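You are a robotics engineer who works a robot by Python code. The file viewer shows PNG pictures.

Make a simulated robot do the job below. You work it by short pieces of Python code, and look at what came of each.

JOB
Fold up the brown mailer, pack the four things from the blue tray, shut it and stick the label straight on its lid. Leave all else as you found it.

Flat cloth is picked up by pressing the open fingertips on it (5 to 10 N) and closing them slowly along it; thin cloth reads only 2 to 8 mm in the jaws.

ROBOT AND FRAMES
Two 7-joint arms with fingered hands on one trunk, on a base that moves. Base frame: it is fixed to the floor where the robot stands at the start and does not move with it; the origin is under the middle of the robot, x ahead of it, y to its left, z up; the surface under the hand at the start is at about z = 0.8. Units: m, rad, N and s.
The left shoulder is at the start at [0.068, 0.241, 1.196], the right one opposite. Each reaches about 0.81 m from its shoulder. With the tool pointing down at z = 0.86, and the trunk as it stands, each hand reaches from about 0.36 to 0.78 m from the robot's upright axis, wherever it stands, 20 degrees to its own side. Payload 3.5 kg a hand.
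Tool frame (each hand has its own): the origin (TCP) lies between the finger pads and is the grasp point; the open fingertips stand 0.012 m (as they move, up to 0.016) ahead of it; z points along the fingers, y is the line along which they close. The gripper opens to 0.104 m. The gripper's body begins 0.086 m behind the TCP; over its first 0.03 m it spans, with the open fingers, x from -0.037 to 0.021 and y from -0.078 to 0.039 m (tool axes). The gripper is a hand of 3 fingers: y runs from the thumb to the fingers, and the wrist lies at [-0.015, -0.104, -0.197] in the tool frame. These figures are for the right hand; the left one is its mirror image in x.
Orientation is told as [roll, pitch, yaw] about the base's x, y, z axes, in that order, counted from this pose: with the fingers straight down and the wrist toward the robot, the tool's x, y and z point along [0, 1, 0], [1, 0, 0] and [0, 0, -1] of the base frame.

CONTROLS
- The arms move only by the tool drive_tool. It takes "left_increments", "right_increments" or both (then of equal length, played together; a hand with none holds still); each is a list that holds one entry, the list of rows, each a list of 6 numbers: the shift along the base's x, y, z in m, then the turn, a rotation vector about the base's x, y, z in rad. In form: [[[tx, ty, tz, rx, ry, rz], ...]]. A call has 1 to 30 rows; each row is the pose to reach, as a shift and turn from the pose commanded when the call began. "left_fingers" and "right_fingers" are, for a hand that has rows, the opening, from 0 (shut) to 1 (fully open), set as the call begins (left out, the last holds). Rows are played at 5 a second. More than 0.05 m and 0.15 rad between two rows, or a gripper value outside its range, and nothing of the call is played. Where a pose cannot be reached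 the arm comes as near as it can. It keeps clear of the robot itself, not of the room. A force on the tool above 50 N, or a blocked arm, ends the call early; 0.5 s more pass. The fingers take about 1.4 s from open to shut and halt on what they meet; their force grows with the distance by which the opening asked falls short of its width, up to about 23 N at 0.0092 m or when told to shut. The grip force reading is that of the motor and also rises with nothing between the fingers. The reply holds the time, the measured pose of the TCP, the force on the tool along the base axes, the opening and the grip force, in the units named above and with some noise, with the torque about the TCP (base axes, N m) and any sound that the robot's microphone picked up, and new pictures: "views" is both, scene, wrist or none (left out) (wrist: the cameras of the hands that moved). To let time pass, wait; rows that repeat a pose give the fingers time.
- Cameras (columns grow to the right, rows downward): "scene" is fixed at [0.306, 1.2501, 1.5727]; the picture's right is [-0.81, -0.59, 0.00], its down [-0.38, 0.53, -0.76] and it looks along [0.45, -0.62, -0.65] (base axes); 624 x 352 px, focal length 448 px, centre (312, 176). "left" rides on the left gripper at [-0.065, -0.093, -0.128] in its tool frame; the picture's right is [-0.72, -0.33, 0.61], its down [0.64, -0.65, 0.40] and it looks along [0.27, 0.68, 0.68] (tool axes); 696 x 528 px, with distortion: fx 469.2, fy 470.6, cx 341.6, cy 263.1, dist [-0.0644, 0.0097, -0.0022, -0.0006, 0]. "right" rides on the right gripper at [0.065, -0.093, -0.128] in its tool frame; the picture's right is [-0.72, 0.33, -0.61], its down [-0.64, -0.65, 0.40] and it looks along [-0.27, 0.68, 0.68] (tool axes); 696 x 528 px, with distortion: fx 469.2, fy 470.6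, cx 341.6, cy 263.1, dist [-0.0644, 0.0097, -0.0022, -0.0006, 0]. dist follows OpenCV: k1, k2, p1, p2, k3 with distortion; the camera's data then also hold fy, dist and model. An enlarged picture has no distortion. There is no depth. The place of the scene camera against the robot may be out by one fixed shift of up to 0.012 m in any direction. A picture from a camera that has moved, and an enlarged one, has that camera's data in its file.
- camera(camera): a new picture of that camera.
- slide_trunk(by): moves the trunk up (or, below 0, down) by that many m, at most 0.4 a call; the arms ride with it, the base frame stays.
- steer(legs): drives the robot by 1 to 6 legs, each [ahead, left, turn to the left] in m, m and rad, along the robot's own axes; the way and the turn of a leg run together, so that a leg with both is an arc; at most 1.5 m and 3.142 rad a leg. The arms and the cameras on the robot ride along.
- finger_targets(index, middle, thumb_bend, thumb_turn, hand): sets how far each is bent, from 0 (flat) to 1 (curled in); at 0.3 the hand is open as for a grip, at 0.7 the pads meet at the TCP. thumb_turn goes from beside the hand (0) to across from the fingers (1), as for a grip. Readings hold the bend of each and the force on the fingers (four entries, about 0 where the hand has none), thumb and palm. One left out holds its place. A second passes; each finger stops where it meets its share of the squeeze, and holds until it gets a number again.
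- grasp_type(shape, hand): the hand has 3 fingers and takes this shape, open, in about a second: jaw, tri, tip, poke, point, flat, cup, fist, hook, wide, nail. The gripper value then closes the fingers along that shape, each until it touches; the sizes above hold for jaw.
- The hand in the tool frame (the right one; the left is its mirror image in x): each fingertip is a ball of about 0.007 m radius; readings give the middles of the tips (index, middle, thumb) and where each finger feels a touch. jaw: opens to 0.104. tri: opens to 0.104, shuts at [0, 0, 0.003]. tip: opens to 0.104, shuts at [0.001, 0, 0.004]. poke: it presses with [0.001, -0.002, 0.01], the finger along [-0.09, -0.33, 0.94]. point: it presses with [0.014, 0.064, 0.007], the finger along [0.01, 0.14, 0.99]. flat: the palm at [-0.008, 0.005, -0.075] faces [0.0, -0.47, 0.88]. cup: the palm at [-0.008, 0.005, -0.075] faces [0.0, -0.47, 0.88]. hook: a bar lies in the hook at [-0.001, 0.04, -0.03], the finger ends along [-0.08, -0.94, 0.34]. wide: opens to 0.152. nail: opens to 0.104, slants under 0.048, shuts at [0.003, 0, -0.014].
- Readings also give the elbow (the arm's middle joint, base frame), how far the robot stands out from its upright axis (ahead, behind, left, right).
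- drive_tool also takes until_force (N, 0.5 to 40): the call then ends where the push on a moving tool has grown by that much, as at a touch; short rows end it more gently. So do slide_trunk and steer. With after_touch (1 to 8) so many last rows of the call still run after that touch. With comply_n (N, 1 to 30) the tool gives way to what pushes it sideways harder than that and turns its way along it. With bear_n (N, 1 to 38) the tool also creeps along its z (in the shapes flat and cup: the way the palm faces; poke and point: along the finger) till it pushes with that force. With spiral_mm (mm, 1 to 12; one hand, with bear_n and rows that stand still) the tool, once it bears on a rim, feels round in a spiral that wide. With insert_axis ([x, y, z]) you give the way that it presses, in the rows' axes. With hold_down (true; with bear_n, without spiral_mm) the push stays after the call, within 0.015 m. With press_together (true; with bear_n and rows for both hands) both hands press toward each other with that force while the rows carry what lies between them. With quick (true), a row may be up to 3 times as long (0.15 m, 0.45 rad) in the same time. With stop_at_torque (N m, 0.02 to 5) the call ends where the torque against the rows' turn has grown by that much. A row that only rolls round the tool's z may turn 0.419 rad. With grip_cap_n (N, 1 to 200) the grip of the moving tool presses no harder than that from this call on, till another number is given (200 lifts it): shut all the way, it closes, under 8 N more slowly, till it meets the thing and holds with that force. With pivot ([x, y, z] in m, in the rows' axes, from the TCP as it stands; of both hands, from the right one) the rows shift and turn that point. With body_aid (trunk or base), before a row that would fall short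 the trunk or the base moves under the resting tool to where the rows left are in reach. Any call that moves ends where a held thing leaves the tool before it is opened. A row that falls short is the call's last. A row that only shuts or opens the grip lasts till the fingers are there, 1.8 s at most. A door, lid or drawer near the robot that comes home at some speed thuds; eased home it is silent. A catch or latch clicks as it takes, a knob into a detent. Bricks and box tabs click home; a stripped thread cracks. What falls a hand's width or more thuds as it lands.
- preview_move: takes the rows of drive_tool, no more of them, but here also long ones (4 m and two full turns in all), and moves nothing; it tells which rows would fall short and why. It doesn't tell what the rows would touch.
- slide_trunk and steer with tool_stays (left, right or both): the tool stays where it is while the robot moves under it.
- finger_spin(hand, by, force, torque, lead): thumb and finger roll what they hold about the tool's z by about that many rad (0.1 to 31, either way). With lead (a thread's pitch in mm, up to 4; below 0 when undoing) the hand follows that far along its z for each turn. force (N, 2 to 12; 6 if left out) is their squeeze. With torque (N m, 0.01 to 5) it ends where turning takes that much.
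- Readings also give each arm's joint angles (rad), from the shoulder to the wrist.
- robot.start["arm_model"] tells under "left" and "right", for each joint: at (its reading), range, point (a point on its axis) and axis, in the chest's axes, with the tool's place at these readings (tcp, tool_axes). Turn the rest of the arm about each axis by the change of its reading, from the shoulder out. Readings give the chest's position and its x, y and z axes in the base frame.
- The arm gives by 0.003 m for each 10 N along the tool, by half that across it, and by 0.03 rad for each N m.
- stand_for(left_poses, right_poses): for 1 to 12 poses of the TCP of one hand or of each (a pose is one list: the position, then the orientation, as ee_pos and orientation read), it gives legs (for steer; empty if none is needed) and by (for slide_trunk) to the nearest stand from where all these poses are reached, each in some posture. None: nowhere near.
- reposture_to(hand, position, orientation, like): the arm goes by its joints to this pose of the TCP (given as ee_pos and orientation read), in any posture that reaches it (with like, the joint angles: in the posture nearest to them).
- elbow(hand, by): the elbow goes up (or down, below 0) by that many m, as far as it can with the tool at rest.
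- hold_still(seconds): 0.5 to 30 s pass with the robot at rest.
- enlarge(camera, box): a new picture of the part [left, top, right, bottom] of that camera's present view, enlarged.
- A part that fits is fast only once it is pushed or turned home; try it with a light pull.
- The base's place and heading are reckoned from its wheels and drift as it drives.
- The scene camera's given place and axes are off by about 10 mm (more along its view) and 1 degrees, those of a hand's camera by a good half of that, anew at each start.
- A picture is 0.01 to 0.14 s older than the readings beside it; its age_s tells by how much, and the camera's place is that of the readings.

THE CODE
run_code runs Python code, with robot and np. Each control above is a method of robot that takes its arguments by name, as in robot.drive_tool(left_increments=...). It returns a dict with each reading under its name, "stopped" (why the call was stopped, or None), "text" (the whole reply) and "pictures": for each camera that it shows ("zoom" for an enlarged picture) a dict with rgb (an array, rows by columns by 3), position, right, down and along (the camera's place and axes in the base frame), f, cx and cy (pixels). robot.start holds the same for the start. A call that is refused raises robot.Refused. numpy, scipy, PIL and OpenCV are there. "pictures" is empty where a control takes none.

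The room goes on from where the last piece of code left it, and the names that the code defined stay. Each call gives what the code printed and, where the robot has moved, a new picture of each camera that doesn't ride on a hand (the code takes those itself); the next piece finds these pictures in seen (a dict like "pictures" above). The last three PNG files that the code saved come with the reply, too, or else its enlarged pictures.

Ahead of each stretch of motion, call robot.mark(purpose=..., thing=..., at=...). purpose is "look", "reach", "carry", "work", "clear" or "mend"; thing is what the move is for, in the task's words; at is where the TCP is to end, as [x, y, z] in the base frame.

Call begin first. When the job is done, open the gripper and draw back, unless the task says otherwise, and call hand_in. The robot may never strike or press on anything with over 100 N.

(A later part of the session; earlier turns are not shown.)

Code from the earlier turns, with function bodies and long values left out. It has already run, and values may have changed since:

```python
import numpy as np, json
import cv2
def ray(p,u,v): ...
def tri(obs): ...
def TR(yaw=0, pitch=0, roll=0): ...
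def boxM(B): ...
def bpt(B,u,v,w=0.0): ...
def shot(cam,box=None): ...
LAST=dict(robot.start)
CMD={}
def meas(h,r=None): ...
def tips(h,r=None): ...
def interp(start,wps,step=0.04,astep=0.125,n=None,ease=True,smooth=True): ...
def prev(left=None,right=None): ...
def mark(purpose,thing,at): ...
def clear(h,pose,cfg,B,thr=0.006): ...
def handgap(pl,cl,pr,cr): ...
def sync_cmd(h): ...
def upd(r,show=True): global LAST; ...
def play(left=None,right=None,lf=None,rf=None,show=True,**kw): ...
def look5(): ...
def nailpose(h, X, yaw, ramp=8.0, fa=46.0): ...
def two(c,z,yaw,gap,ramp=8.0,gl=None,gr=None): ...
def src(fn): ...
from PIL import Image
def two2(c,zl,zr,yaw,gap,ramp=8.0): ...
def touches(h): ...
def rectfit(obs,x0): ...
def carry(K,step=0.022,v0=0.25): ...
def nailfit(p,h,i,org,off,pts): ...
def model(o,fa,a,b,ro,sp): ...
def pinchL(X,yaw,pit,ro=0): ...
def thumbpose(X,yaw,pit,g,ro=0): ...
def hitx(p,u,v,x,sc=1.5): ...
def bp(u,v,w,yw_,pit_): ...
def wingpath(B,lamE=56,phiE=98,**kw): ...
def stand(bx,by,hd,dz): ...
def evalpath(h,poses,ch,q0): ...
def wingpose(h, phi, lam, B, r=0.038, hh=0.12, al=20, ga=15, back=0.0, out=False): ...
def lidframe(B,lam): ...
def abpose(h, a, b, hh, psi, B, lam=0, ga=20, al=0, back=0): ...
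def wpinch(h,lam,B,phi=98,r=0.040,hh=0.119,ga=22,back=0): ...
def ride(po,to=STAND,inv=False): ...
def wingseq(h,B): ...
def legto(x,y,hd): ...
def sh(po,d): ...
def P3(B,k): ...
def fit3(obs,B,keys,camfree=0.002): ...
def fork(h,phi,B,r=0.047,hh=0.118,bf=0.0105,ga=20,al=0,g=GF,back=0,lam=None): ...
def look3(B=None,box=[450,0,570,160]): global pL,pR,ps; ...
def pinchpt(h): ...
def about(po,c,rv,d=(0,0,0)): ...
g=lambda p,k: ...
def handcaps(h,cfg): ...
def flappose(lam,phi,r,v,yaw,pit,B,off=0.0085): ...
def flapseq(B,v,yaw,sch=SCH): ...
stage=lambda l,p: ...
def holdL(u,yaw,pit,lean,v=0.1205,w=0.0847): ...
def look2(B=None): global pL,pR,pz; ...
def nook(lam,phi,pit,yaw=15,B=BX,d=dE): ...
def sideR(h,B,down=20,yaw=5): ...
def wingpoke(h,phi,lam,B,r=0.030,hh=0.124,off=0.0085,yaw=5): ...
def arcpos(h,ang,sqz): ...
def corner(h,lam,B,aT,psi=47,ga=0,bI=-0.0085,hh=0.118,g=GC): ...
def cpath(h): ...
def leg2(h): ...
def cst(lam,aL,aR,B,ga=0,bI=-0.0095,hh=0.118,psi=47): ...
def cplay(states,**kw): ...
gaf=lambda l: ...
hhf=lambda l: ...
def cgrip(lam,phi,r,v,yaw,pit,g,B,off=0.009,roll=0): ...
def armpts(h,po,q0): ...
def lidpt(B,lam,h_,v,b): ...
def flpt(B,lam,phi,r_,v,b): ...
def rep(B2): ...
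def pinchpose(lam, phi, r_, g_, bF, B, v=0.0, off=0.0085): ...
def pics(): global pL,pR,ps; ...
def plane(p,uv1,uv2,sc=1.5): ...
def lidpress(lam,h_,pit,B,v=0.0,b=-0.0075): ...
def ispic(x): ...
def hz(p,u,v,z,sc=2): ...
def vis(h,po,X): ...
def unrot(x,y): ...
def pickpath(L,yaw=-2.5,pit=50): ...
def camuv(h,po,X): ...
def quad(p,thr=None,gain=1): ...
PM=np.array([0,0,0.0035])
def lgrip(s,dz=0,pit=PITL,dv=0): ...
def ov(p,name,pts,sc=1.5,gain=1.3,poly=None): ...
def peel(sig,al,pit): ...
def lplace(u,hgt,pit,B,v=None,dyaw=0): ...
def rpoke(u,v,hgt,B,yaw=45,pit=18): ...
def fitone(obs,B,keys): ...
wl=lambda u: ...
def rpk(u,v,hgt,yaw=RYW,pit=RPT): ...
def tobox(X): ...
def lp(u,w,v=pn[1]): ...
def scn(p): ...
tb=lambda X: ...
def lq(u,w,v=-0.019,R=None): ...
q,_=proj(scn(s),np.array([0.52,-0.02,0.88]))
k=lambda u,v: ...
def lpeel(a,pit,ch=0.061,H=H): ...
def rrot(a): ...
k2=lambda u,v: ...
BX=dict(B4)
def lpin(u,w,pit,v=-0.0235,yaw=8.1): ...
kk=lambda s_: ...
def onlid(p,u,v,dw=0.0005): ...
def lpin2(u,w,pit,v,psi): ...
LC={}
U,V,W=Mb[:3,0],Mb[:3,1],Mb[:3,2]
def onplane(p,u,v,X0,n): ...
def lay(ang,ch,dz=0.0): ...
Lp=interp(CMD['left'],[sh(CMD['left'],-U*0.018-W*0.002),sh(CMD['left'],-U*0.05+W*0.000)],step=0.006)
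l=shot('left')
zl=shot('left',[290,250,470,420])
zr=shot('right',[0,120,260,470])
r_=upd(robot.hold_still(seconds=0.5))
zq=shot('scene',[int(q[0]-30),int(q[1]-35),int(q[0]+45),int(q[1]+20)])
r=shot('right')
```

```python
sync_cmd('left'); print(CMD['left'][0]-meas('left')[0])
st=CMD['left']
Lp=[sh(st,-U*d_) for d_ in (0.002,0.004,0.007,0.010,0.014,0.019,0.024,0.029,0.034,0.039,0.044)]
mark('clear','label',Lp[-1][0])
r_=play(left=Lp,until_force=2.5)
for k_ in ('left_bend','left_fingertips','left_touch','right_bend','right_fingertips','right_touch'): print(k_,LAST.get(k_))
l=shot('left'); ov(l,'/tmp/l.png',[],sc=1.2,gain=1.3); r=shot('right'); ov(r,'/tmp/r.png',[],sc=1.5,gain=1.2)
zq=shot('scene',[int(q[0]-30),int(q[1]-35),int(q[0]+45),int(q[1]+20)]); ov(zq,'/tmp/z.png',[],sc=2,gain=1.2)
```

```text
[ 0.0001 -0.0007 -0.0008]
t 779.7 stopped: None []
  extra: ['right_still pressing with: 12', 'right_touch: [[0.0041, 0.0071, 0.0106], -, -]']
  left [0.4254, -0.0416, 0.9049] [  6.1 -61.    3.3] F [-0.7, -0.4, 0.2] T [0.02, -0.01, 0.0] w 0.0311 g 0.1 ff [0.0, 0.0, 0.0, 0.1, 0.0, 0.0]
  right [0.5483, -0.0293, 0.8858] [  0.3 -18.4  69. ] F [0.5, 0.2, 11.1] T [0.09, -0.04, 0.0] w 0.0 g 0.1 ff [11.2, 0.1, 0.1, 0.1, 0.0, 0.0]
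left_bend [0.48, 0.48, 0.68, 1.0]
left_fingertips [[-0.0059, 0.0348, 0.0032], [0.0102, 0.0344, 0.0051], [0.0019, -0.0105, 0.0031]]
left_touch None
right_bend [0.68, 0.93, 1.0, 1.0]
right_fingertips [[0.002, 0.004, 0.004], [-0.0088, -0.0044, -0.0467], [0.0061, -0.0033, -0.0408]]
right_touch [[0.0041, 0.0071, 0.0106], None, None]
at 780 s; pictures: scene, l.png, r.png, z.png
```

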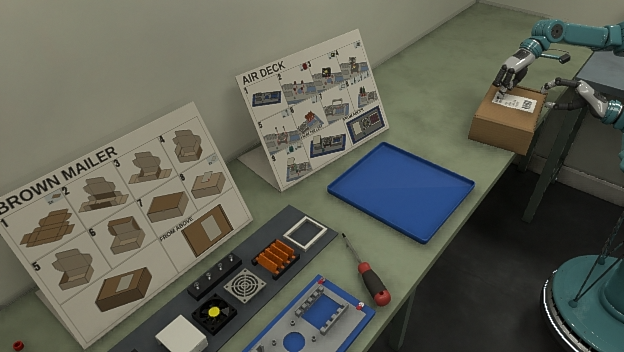

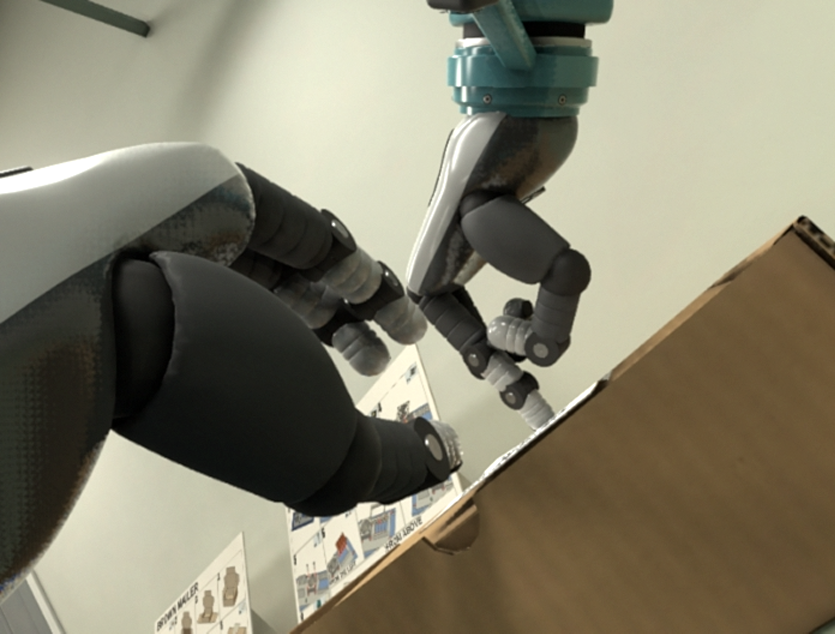

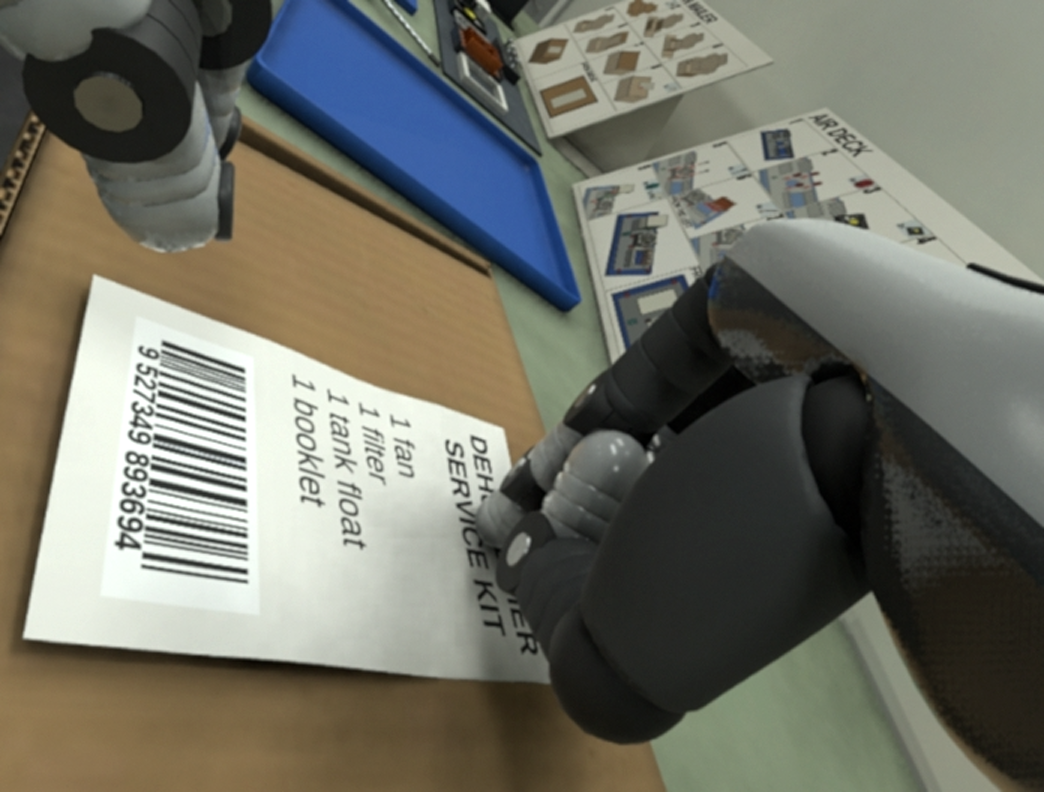

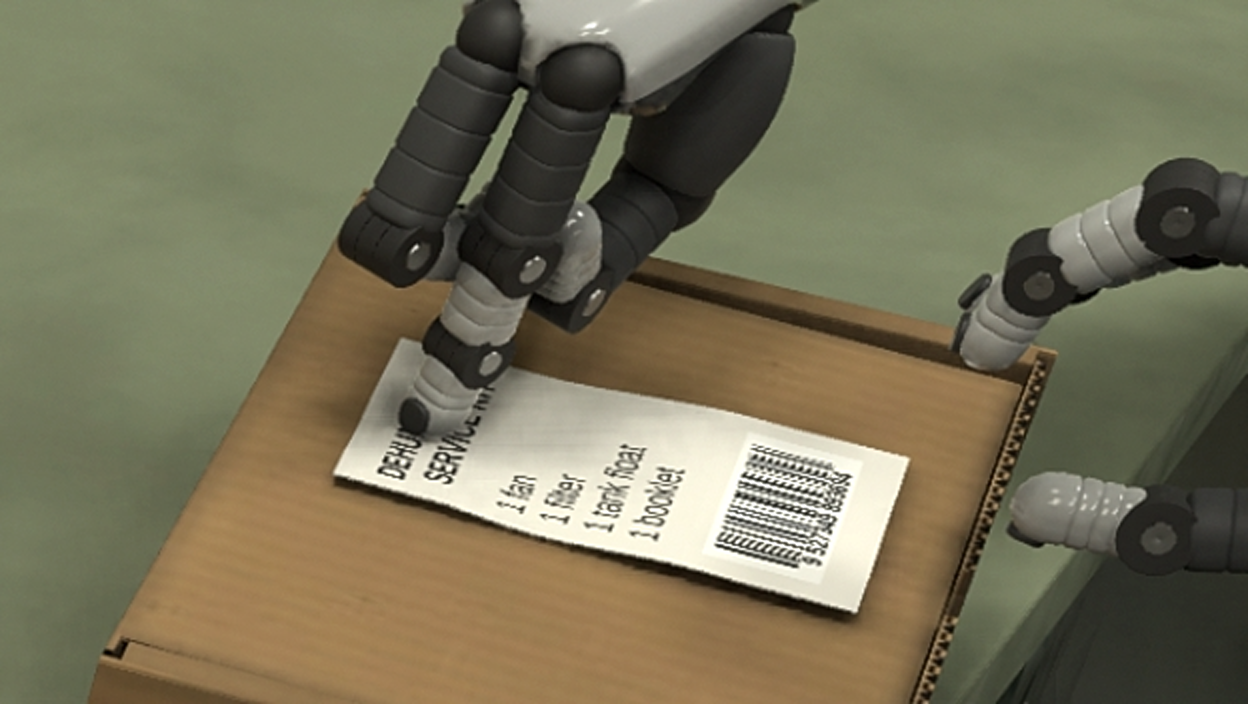

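```python
zs=scn(zq)
obs=[(zs,2,[(('box',0.08,0.1232,0.0777),(99,657)),(('box',0.08,-0.1232,0.0777),(364,190)),(('box',-0.08,-0.1232,0.0777),(1058,353))])]
B4=fitone(obs,BX,['x','y','yaw']); BX=B4
Mb=boxM(BX); Mi=np.linalg.inv(Mb); U,V,W=Mb[:3,0],Mb[:3,1],Mb[:3,2]
for n,o in [('fL',[(zs,*k2(333,473)),(r,*k(504,428))]),('nL',[(zs,*k2(856,612)),(r,*k(94,275))]),('nR',[(zs,*k2(909,458)),(r,*k(23,636))])]:
    X,e=tri(o); LC[n]=X; print(n,tobox(X).round(4),np.round(e,4),round(wl(tobox(X)[0]),4),onlid(*o[0],0.001).round(4))
print('fR',onlid(zs,*k2(401,338),0.001).round(4), 'finger',tobox(tips('right')[0]).round(4))
zr=shot('right',[0,330,400,520]); ov(zr,'/tmp/r.png',[],sc=1.7,gain=1.2)
zl=shot('left',[350,290,550,440]); ov(zl,'/tmp/l.png',[],sc=1.5,gain=1.2)
```

```text
{'x': 0.503, 'y': -0.011, 'yaw': 6.3214} res [0.2 0.9 1.1]
fL [0.0538 0.0211 0.0787] [0.0007 0.0007] 0.0762 [0.0546 0.0174 0.0772]
nL [-0.061   0.0183  0.0766] [0.0006 0.0006] 0.0728 [-0.0604  0.013   0.0738]
nR [-0.0598 -0.0572  0.0766] [0.001 0.001] 0.0728 [-0.0588 -0.063   0.0738]
fR [ 0.0556 -0.0537  0.0773] finger [ 0.0435 -0.0178  0.0823]
at 780 s; pictures: r.png, l.png
```

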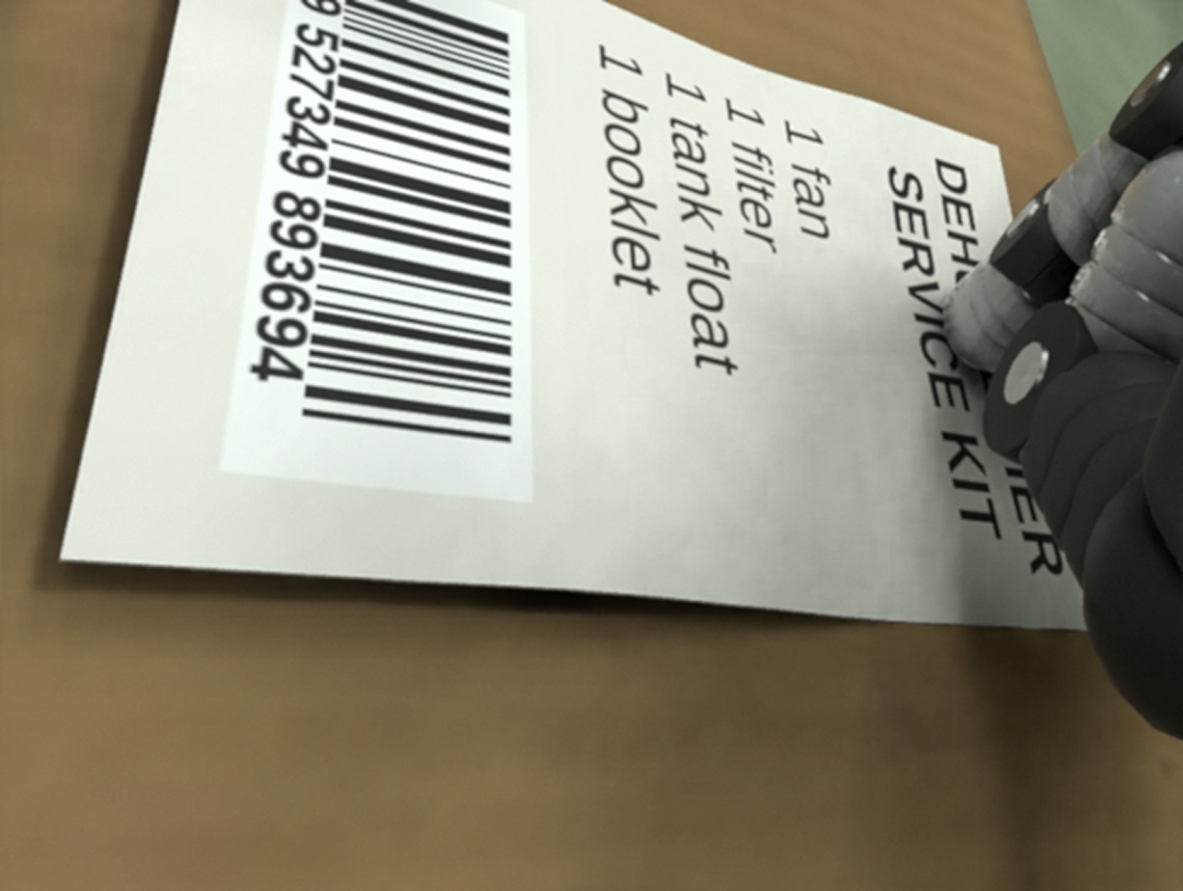

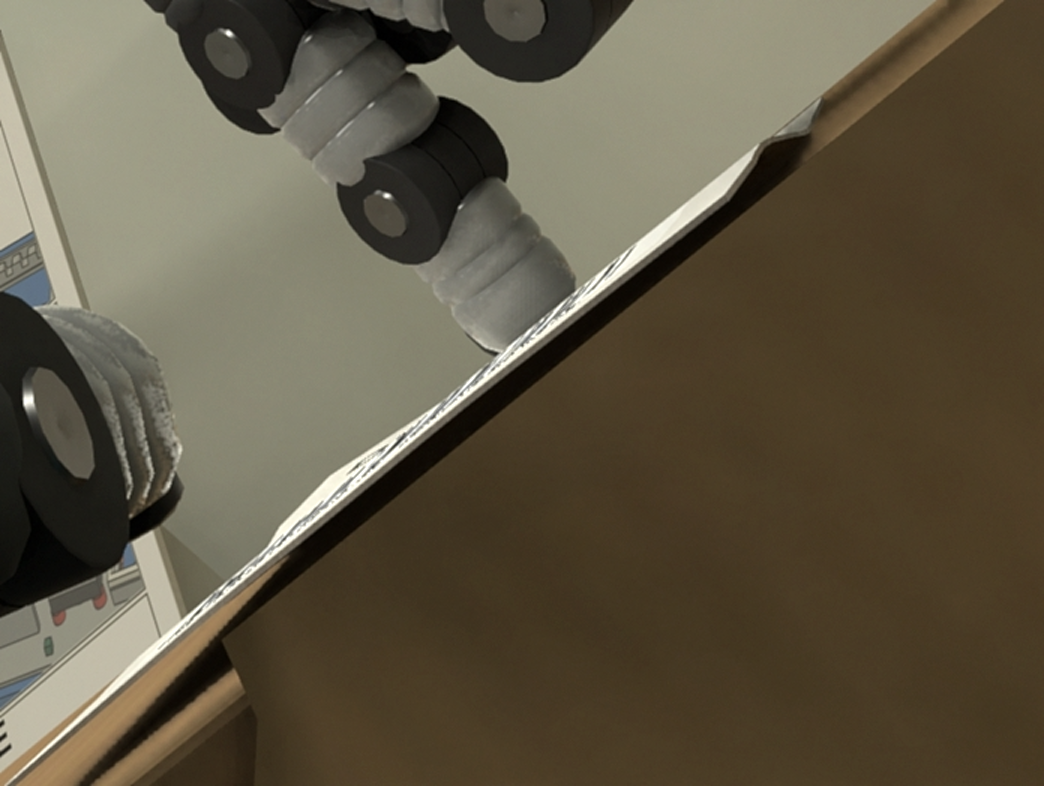

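```python
s=scn(shot('scene'))
def onz(p,u,v,z):
    d=ray(p,u,v); return (p['position']+d*(z-p['position'][2])/d[2]).round(3)
for n,uv,z_ in [('tray',(474,181),0.815),('tray',(385,142),0.815),('tray',(327,190),0.815),('tray',(424,243),0.815),('board',(386,138),0.803),('board',(283,190),0.803)]: print(n,onz(s,*uv,z_))
print([bpt(BX,a_+0.055,b_,0).round(3) for a_ in (-0.08,0.08) for b_ in (-0.1232,0.1232)])
print(tobox(meas('left')[0]+meas('left')[1]@PM).round(4))
RPU=TR(BX['yaw']+1.5,66,0)
def lpush(u,w,v=-0.002): return (bpt(BX,u,v,w)-RPU@PM,RPU)
Lp=interp(CMD['left'],[lpush(-0.100,0.094,-0.015),lpush(-0.106,0.068,-0.007),lpush(-0.100,0.046)],step=0.015)
print(len(Lp),[clear('left',p,0.05,BX,0.008) for p in Lp[2:]],clear('left',lpush(-0.033,0.046),0.05,dict(BX,x=BX['x']+0.055,y=BX['y']+0.006),0.015))
prev(left=Lp+interp(Lp[-1],[lpush(-0.033,0.046)]))
print(handgap(Lp[-1],0.05,rpk(-0.041,-0.019,0),'poke'))
```

```text
tray [0.478 0.309 0.815]
tray [0.746 0.296 0.815]
tray [0.761 0.562 0.815]
tray [0.488 0.577 0.815]
board [0.761 0.262 0.803]
board [0.859 0.618 0.803]
[array([ 0.492, -0.136,  0.801]), array([0.465, 0.109, 0.801]), array([ 0.651, -0.119,  0.801]), array([0.624, 0.126, 0.801])]
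[-0.0774 -0.0217  0.1022]
6 [[], [], [], ['F/middle2- 7']] ['F/middle2- -5', 'lid/middle2+ 5', 'flap/middle2- -1']
every row is in reach
left fingertips at the last pose, as now bent (base frame): [[0.486, -0.02, 0.879], [0.483, -0.003, 0.879], [0.465, -0.015, 0.838]]
(np.float64(0.048), 'index2', 'index2')
at 780 s; pictures: scene
```

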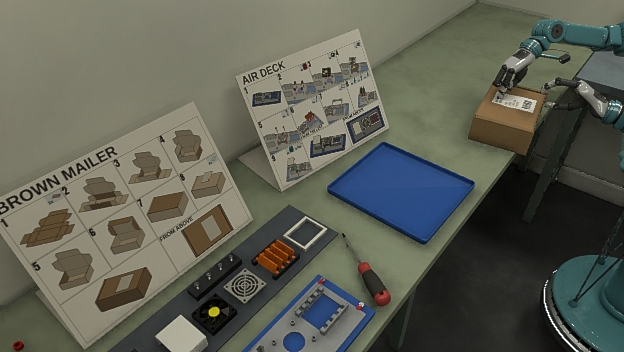

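```python
sync_cmd('right')
tg=rpk(-0.002,-0.019,0.002)
Rp=interp(CMD['right'],[rpk(0.040,-0.019,0.008),rpk(0.018,-0.019,0.013),rpk(0.0,-0.019,0.008),tg],n=7)
Lp=interp(CMD['left'],[lpush(-0.100,0.096,-0.015),lpush(-0.107,0.068,-0.007),lpush(-0.102,0.046)],n=7)
mark('work','label',tg[0])
r_=play(left=Lp,right=Rp,lf=0.05,grip_cap_n=200)
r_=play(right=[tg]*5,bear_n=12,insert_axis=[0,0,-1]); sync_cmd('right')
print(tobox(tips('right')[0]))
r=shot('right'); ov(r,'/tmp/r.png',[],sc=1.5,gain=1.2)
zq=shot('scene',[int(q[0]-30),int(q[1]-30),int(q[0]+50),int(q[1]+25)]); ov(zq,'/tmp/z.png',[],sc=2,gain=1.2)
```

```text
t 781.5 stopped: None []
  left [0.3996, -0.0249, 0.8478] [ -0.2 -66.    7.7] F [0.3, -0.2, 0.2] T [0.01, 0.01, 0.0] w 0.0065 g 0.1 ff [0.0, 0.1, 0.0, 0.0, 0.0, 0.0]
  right [0.504, -0.0328, 0.8872] [  0.2 -17.5  68.4] F [0.1, -0.9, 0.1] T [-0.02, 0.0, 0.01] w 0.0 g 0.0 ff [0.1, 0.1, 0.0, 0.1, 0.0, 0.0]
t 783.0 stopped: None [('left_mean force', [-0.1, -0.04, -0.05]), ('right_mean force', [-0.96, -1.58, 10.14])]
  extra: ['right_touch: [[0.0053, 0.0011, 0.0099], -, -]']
  left [0.3989, -0.0247, 0.8483] [ -0.1 -65.9   7.6] F [0.0, -0.2, 0.6] T [0.04, 0.0, 0.01] w 0.0049 g 0.0 ff [0.1, 0.0, 0.0, 0.0, 0.0, 0.0]
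  right [0.5031, -0.0328, 0.8852] [  0.1 -18.2  68.4] F [-2.0, -2.3, 14.6] T [0.09, 0.09, 0.0] w 0.0 g 0.0 ff [13.9, 0.0, 0.1, 0.1, 0.1, 0.0]
[-0.0053 -0.0209  0.0815]
at 783 s; pictures: scene, r.png, z.png
```

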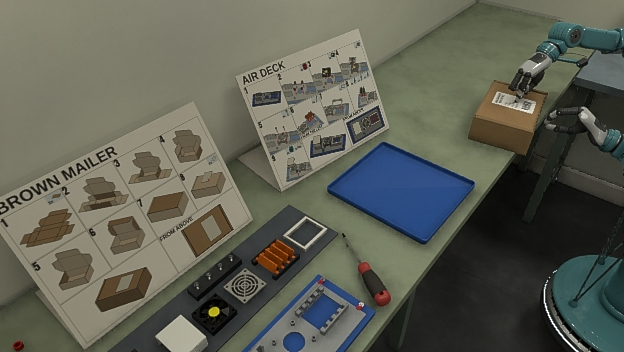

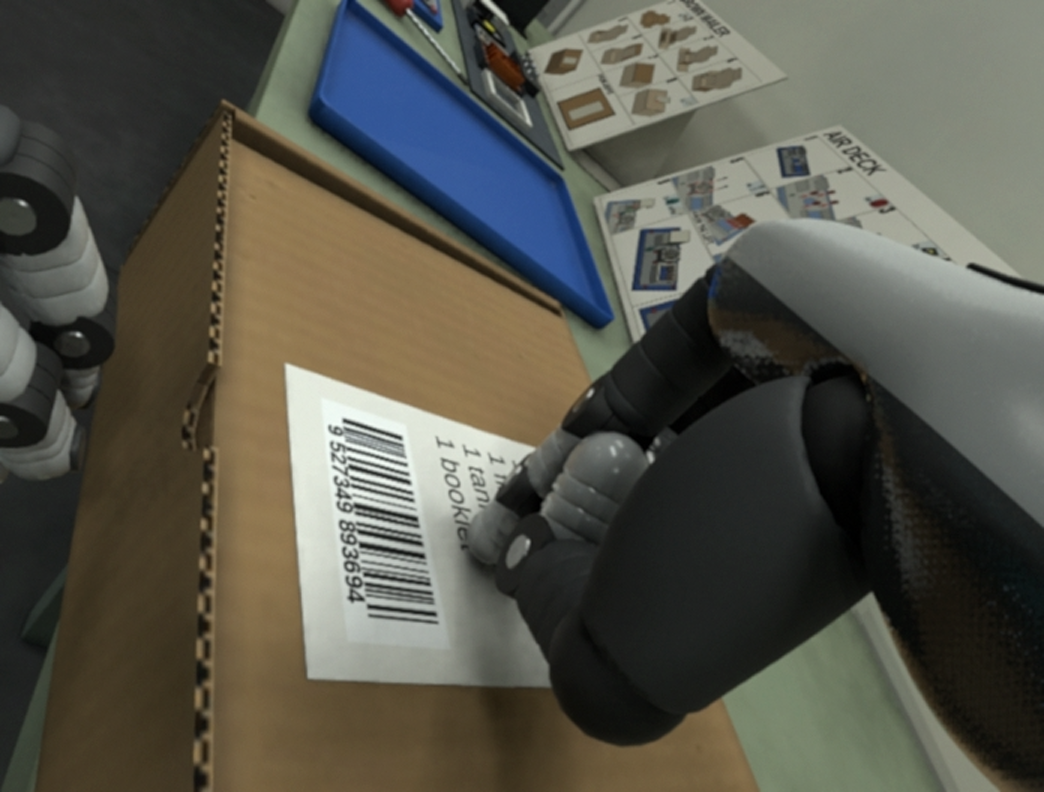

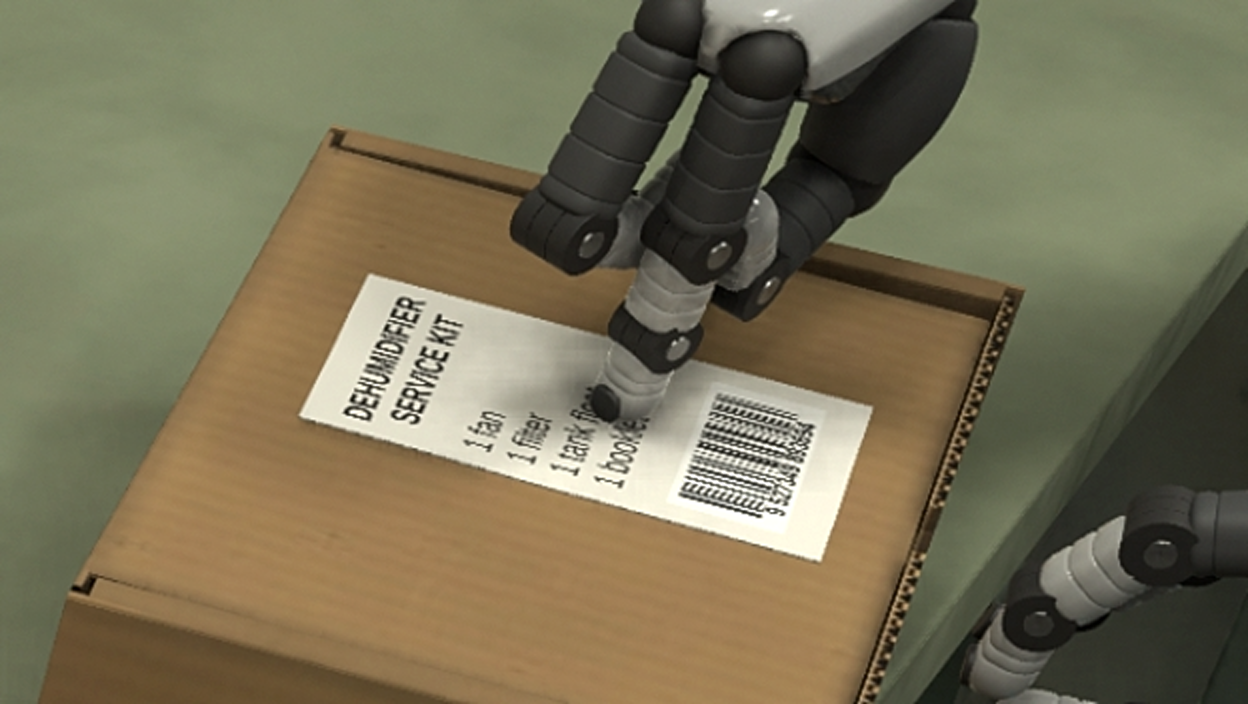

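```python
tg=rpk(-0.040,-0.019,0.0005)
Rp=interp(CMD['right'],[rpk(-0.006,-0.02,0.006),rpk(-0.022,-0.019,0.010),rpk(-0.038,-0.019,0.006),tg],n=5)
mark('work','label',tg[0])
r_=play(right=Rp,show=False)
r_=play(right=[tg]*5,bear_n=12,insert_axis=[0,0,-1]); sync_cmd('right')
print(tobox(tips('right')[0]))
r=shot('right'); ov(r,'/tmp/r0.png',[],sc=1.5,gain=1.2)
tg=rpk(0.038,-0.018,0.0005)
Rp=interp(CMD['right'],[rpk(-0.039,-0.02,0.007),rpk(0.0,-0.019,0.012),rpk(0.035,-0.018,0.007),tg],n=6)
mark('work','label',tg[0])
r_=play(right=Rp,show=False)
r_=play(right=[tg]*5,bear_n=10,insert_axis=[0,0,-1]); sync_cmd('right')
print(tobox(tips('right')[0]))
r=shot('right'); ov(r,'/tmp/r.png',[],sc=1.5,gain=1.2)
zq=shot('scene',[int(q[0]-30),int(q[1]-30),int(q[0]+50),int(q[1]+25)]); ov(zq,'/tmp/z.png',[],sc=2,gain=1.2)
```

```text
t 785.9 stopped: None [('left_mean force', [-0.07, 0.05, -0.23]), ('right_mean force', [-0.42, -1.21, 9.98])]
  extra: ['right_touch: [[0.0047, 0.0033, 0.0111], -, -]']
  left [0.3988, -0.0251, 0.848] [ -0.1 -65.8   7.6] F [-0.7, 0.0, 0.5] T [-0.02, 0.03, 0.0] w 0.0049 g 0.0 ff [0.0, 0.0, 0.0, 0.0, 0.0, 0.0]
  right [0.466, -0.0369, 0.8844] [  0.2 -18.2  68.1] F [-1.1, -2.3, 12.2] T [0.07, 0.04, 0.01] w 0.0 g 0.0 ff [11.9, 0.0, 0.2, 0.0, 0.0, 0.0]
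[-0.0409 -0.0196  0.0805]
t 789.1 stopped: None [('left_mean force', [-0.46, 0.33, 0.06]), ('right_mean force', [-2.13, -0.33, 8.18])]
  extra: ['right_touch: [[0.0053, 0.0023, 0.0103], -, -]']
  left [0.3987, -0.0249, 0.848] [ -0.1 -65.8   7.7] F [0.8, 0.5, 0.6] T [0.03, 0.0, 0.05] w 0.0049 g 0.1 ff [0.0, 0.1, 0.0, 0.0, 0.0, 0.0]
  right [0.5423, -0.028, 0.8855] [  0.2 -17.9  68.2] F [-2.1, -0.4, 9.0] T [0.03, 0.04, 0.03] w 0.0 g 0.1 ff [9.5, 0.1, 0.0, 0.0, 0.0, 0.1]
[ 0.0348 -0.0207  0.0818]
at 789 s; pictures: scene, r0.png, r.png, z.png
```

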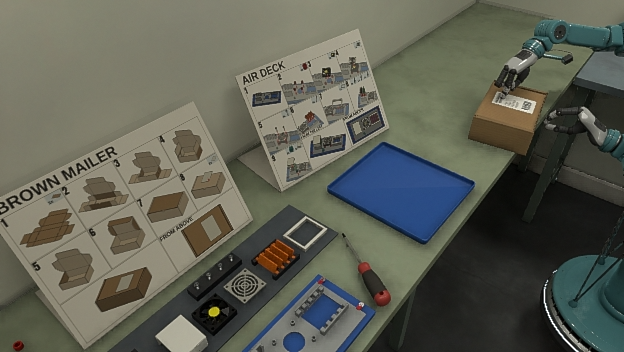

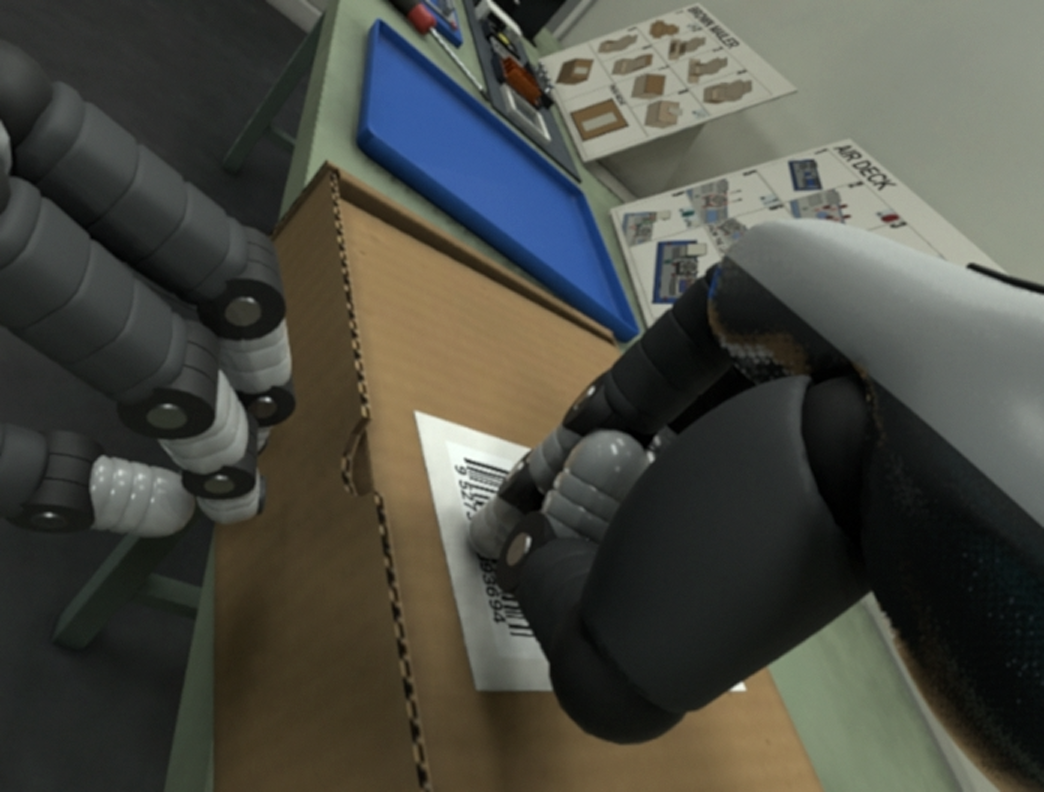

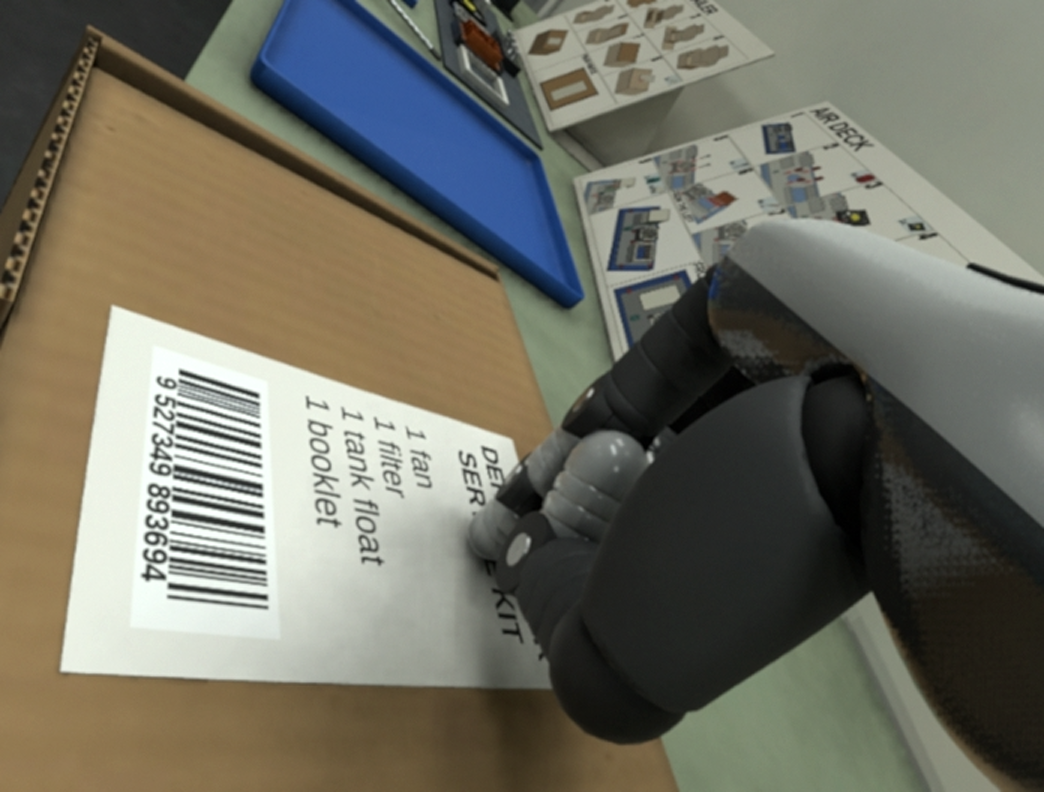

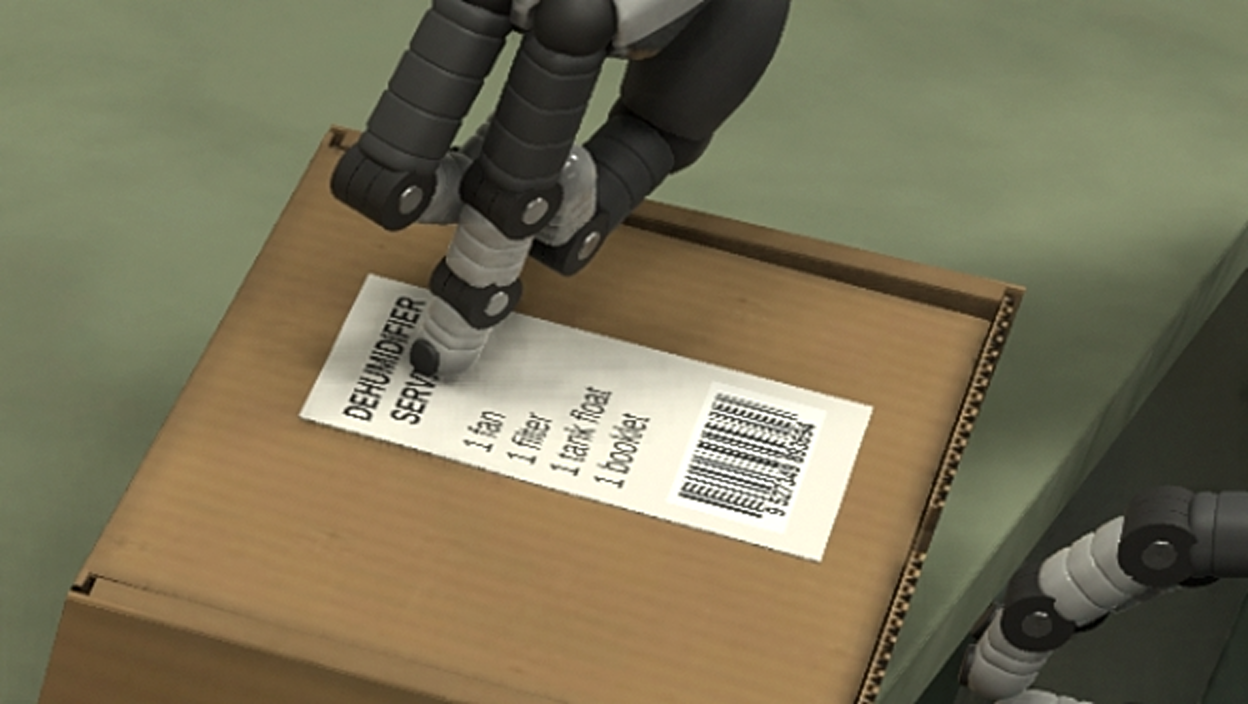

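```python
Rend=(np.array([0.50,-0.21,1.01]),TR(BX['yaw']+45,22,0))
Rp=interp(CMD['right'],[rpk(0.037,-0.022,0.018),rpk(0.02,-0.08,0.07,56,19),Rend],n=12)
Lp=[CMD['left']]*1+interp(CMD['left'],[lpush(-0.088,0.046),lpush(-0.036,0.046)],n=11)
print(min(handgap(a,0.05,b,'poke') for a,b in zip(Lp,Rp))); prev(left=Lp,right=Rp)
mark('work','mailer',Lp[-1][0])
r_=play(left=Lp,right=Rp)
r=shot('right'); ov(r,'/tmp/r.png',[],sc=1.5,gain=1.2)
l=shot('left'); ov(l,'/tmp/l.png',[],sc=1.2,gain=1.3)
zq=shot('scene',[int(q[0]-75),int(q[1]-40),int(q[0]+55),int(q[1]+55)]); ov(zq,'/tmp/z.png',[],sc=2,gain=1.2)
```

```text
(np.float64(0.116), 'index0', 'cam')
every row is in reach
left fingertips at the last pose, as now bent (base frame): [[0.472, -0.022, 0.855], [0.47, -0.005, 0.856], [0.462, -0.017, 0.837]]
right fingertips at the last pose, as now bent (base frame): [[0.498, -0.209, 1.007], [0.493, -0.232, 1.052], [0.484, -0.22, 1.047]]
t 792.0 stopped: None []
  extra: ['left_touch: [[-0.0081, 0.0108, 0.0129], -, -]']
  left [0.4647, -0.0177, 0.8483] [ -0.1 -65.8   7.7] F [-0.9, 0.1, 0.3] T [0.0, 0.0, 0.01] w 0.0045 g 0.0 ff [0.4, 0.0, 0.0, 0.0, 0.0, 0.0]
  right [0.4983, -0.2121, 1.0088] [  0.1 -21.4  51.5] F [-0.1, 0.3, 0.8] T [-0.02, 0.0, -0.02] w 0.0 g 0.1 ff [0.0, 0.1, 0.1, 0.0, 0.0, 0.0]
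at 792 s; pictures: scene, r.png, l.png, z.png
```

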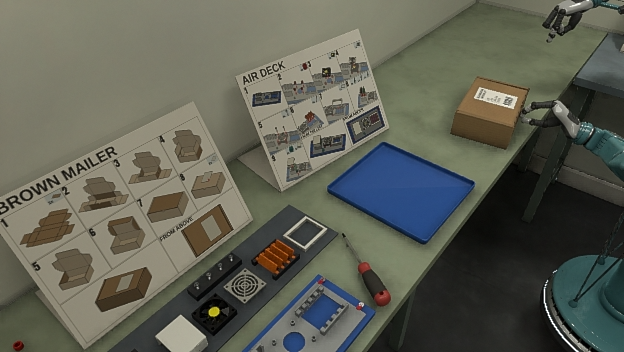

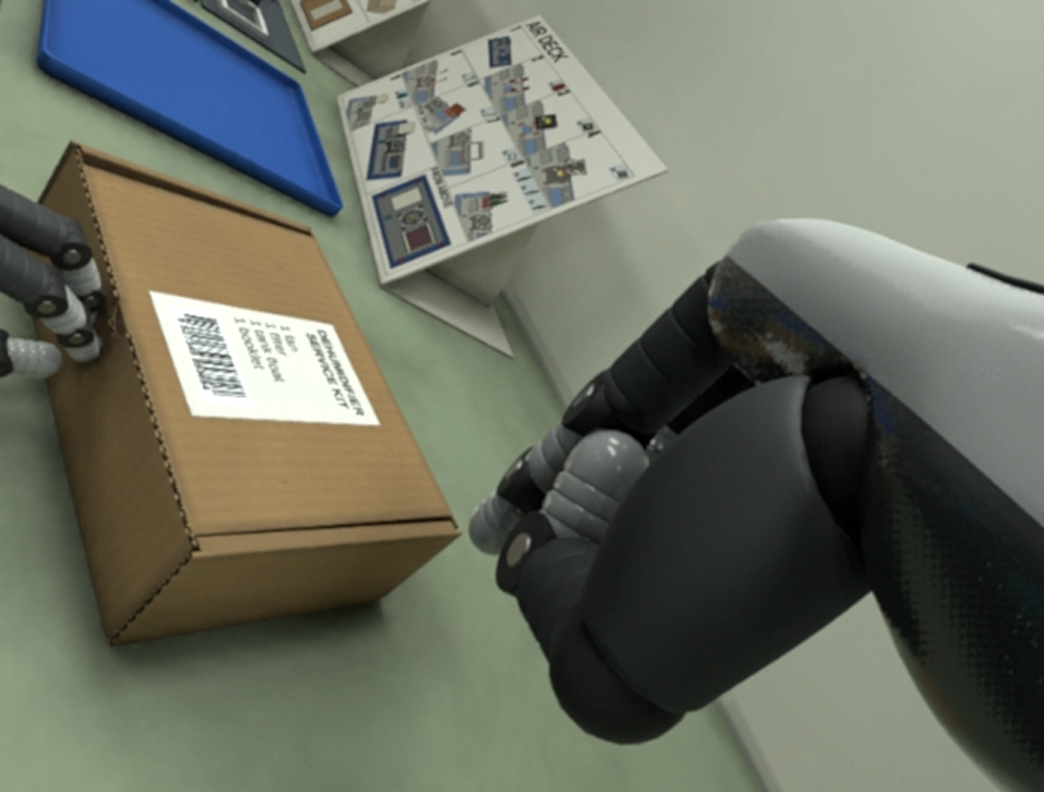

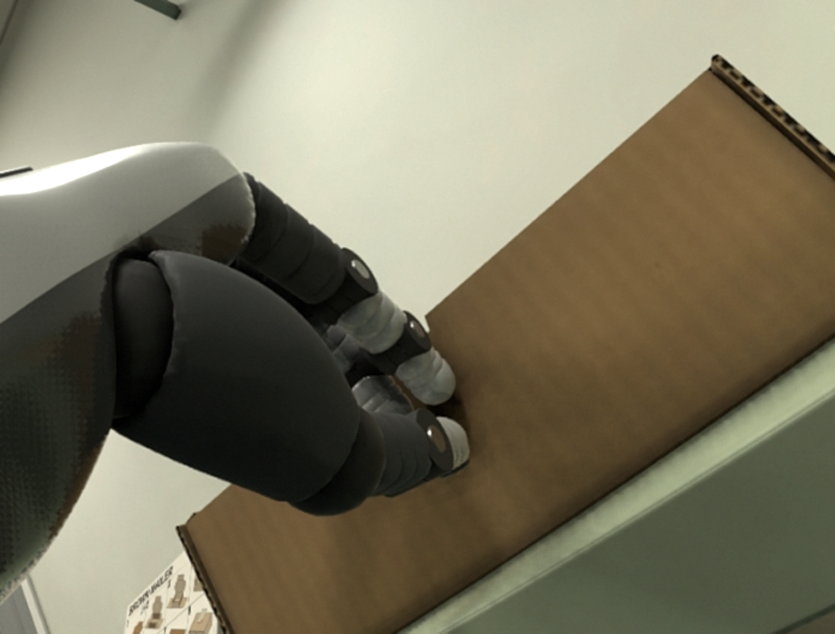

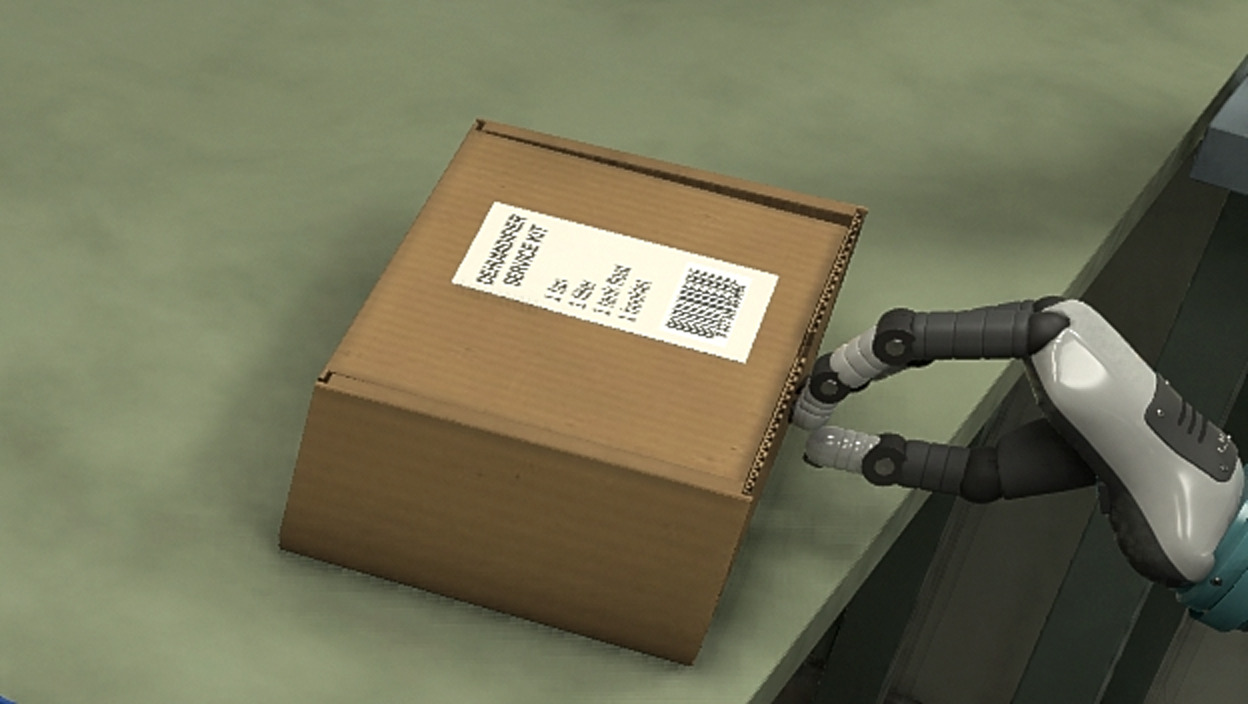

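```python
Lend=(np.array([0.36,0.06,0.99]),TR(10,45,0))
mark('clear','mailer',Lend[0])
L1=interp(CMD['left'],[lpush(-0.06,0.054),lpush(-0.085,0.085,0.008)],n=3,ease=False)
L2=interp(L1[-1],[Lend],n=7)
prev(left=L1+L2)
r_=play(left=L1,show=False)
r_=play(left=L2,lf=1.0)
mark('clear','mailer',CMD['right'][0])
r_=upd(robot.grasp_type(shape='jaw',hand='right'))
s=shot('scene')
Image.fromarray(np.vstack([cv2.resize(robot.start['pictures']['scene']['rgb'],None,fx=1.8,fy=1.8,interpolation=cv2.INTER_CUBIC),cv2.resize(s['raw']['rgb'],None,fx=1.8,fy=1.8,interpolation=cv2.INTER_CUBIC)])).save('/tmp/cmp.png')
zb=shot('scene',[130,150,260,290]); ov(zb,'/tmp/b.png',[],sc=2,gain=1.3)
zq=shot('scene',[445,68,535,152]); ov(zq,'/tmp/z.png',[],sc=2,gain=1.1)
```

```text
left hand would fall short: row 7, 8, 9, 10 (row 7: the arm would meet the robot's body; short by 0.01 m and 0.035 rad; the last pose is in reach with the trunk moved by 0.1 m; with body_aid the robot looks for a place from which the rows are in reach)
left fingertips at the last pose, as now bent (base frame): [[0.371, 0.056, 0.994], [0.368, 0.073, 0.994], [0.354, 0.059, 0.98]]
t 795.1 stopped: None []
  extra: ["left hand out of reach, approached as far as the arm can: row 4 (row 4: the arm would meet the robot's body; short by 0.012 m and 0.035 rad)"]
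  left [0.3886, 0.023, 0.9382] [ -0.2 -55.3   8.7] F [-0.1, 0.0, 0.2] T [-0.01, -0.01, -0.03] w 0.0956 g 0.0 ff [0.1, 0.0, 0.1, 0.0, 0.0, 0.0]
  right [0.4986, -0.2118, 1.0086] [  0.2 -21.3  51.4] F [-0.3, -0.5, 0.6] T [0.0, -0.01, 0.05] w 0.0 g 0.1 ff [0.0, 0.1, 0.0, 0.0, 0.0, 0.0]
t 796.0 stopped: None []
  left [0.3884, 0.0228, 0.9379] [ -0.2 -55.4   8.8] F [0.0, -0.2, 0.0] T [-0.03, -0.01, 0.02] w 0.1012 g 0.0 ff [0.0, 0.1, 0.0, 0.1, 0.0, 0.0]
  right [0.4985, -0.2116, 1.0089] [  0.2 -21.3  51.5] F [0.3, 0.4, -0.1] T [-0.02, 0.03, 0.03] w 0.0951 g 0.1 ff [0.0, 0.1, 0.0, 0.0, 0.0, 0.0]
at 796 s; pictures: scene, cmp.png, b.png, z.png
```

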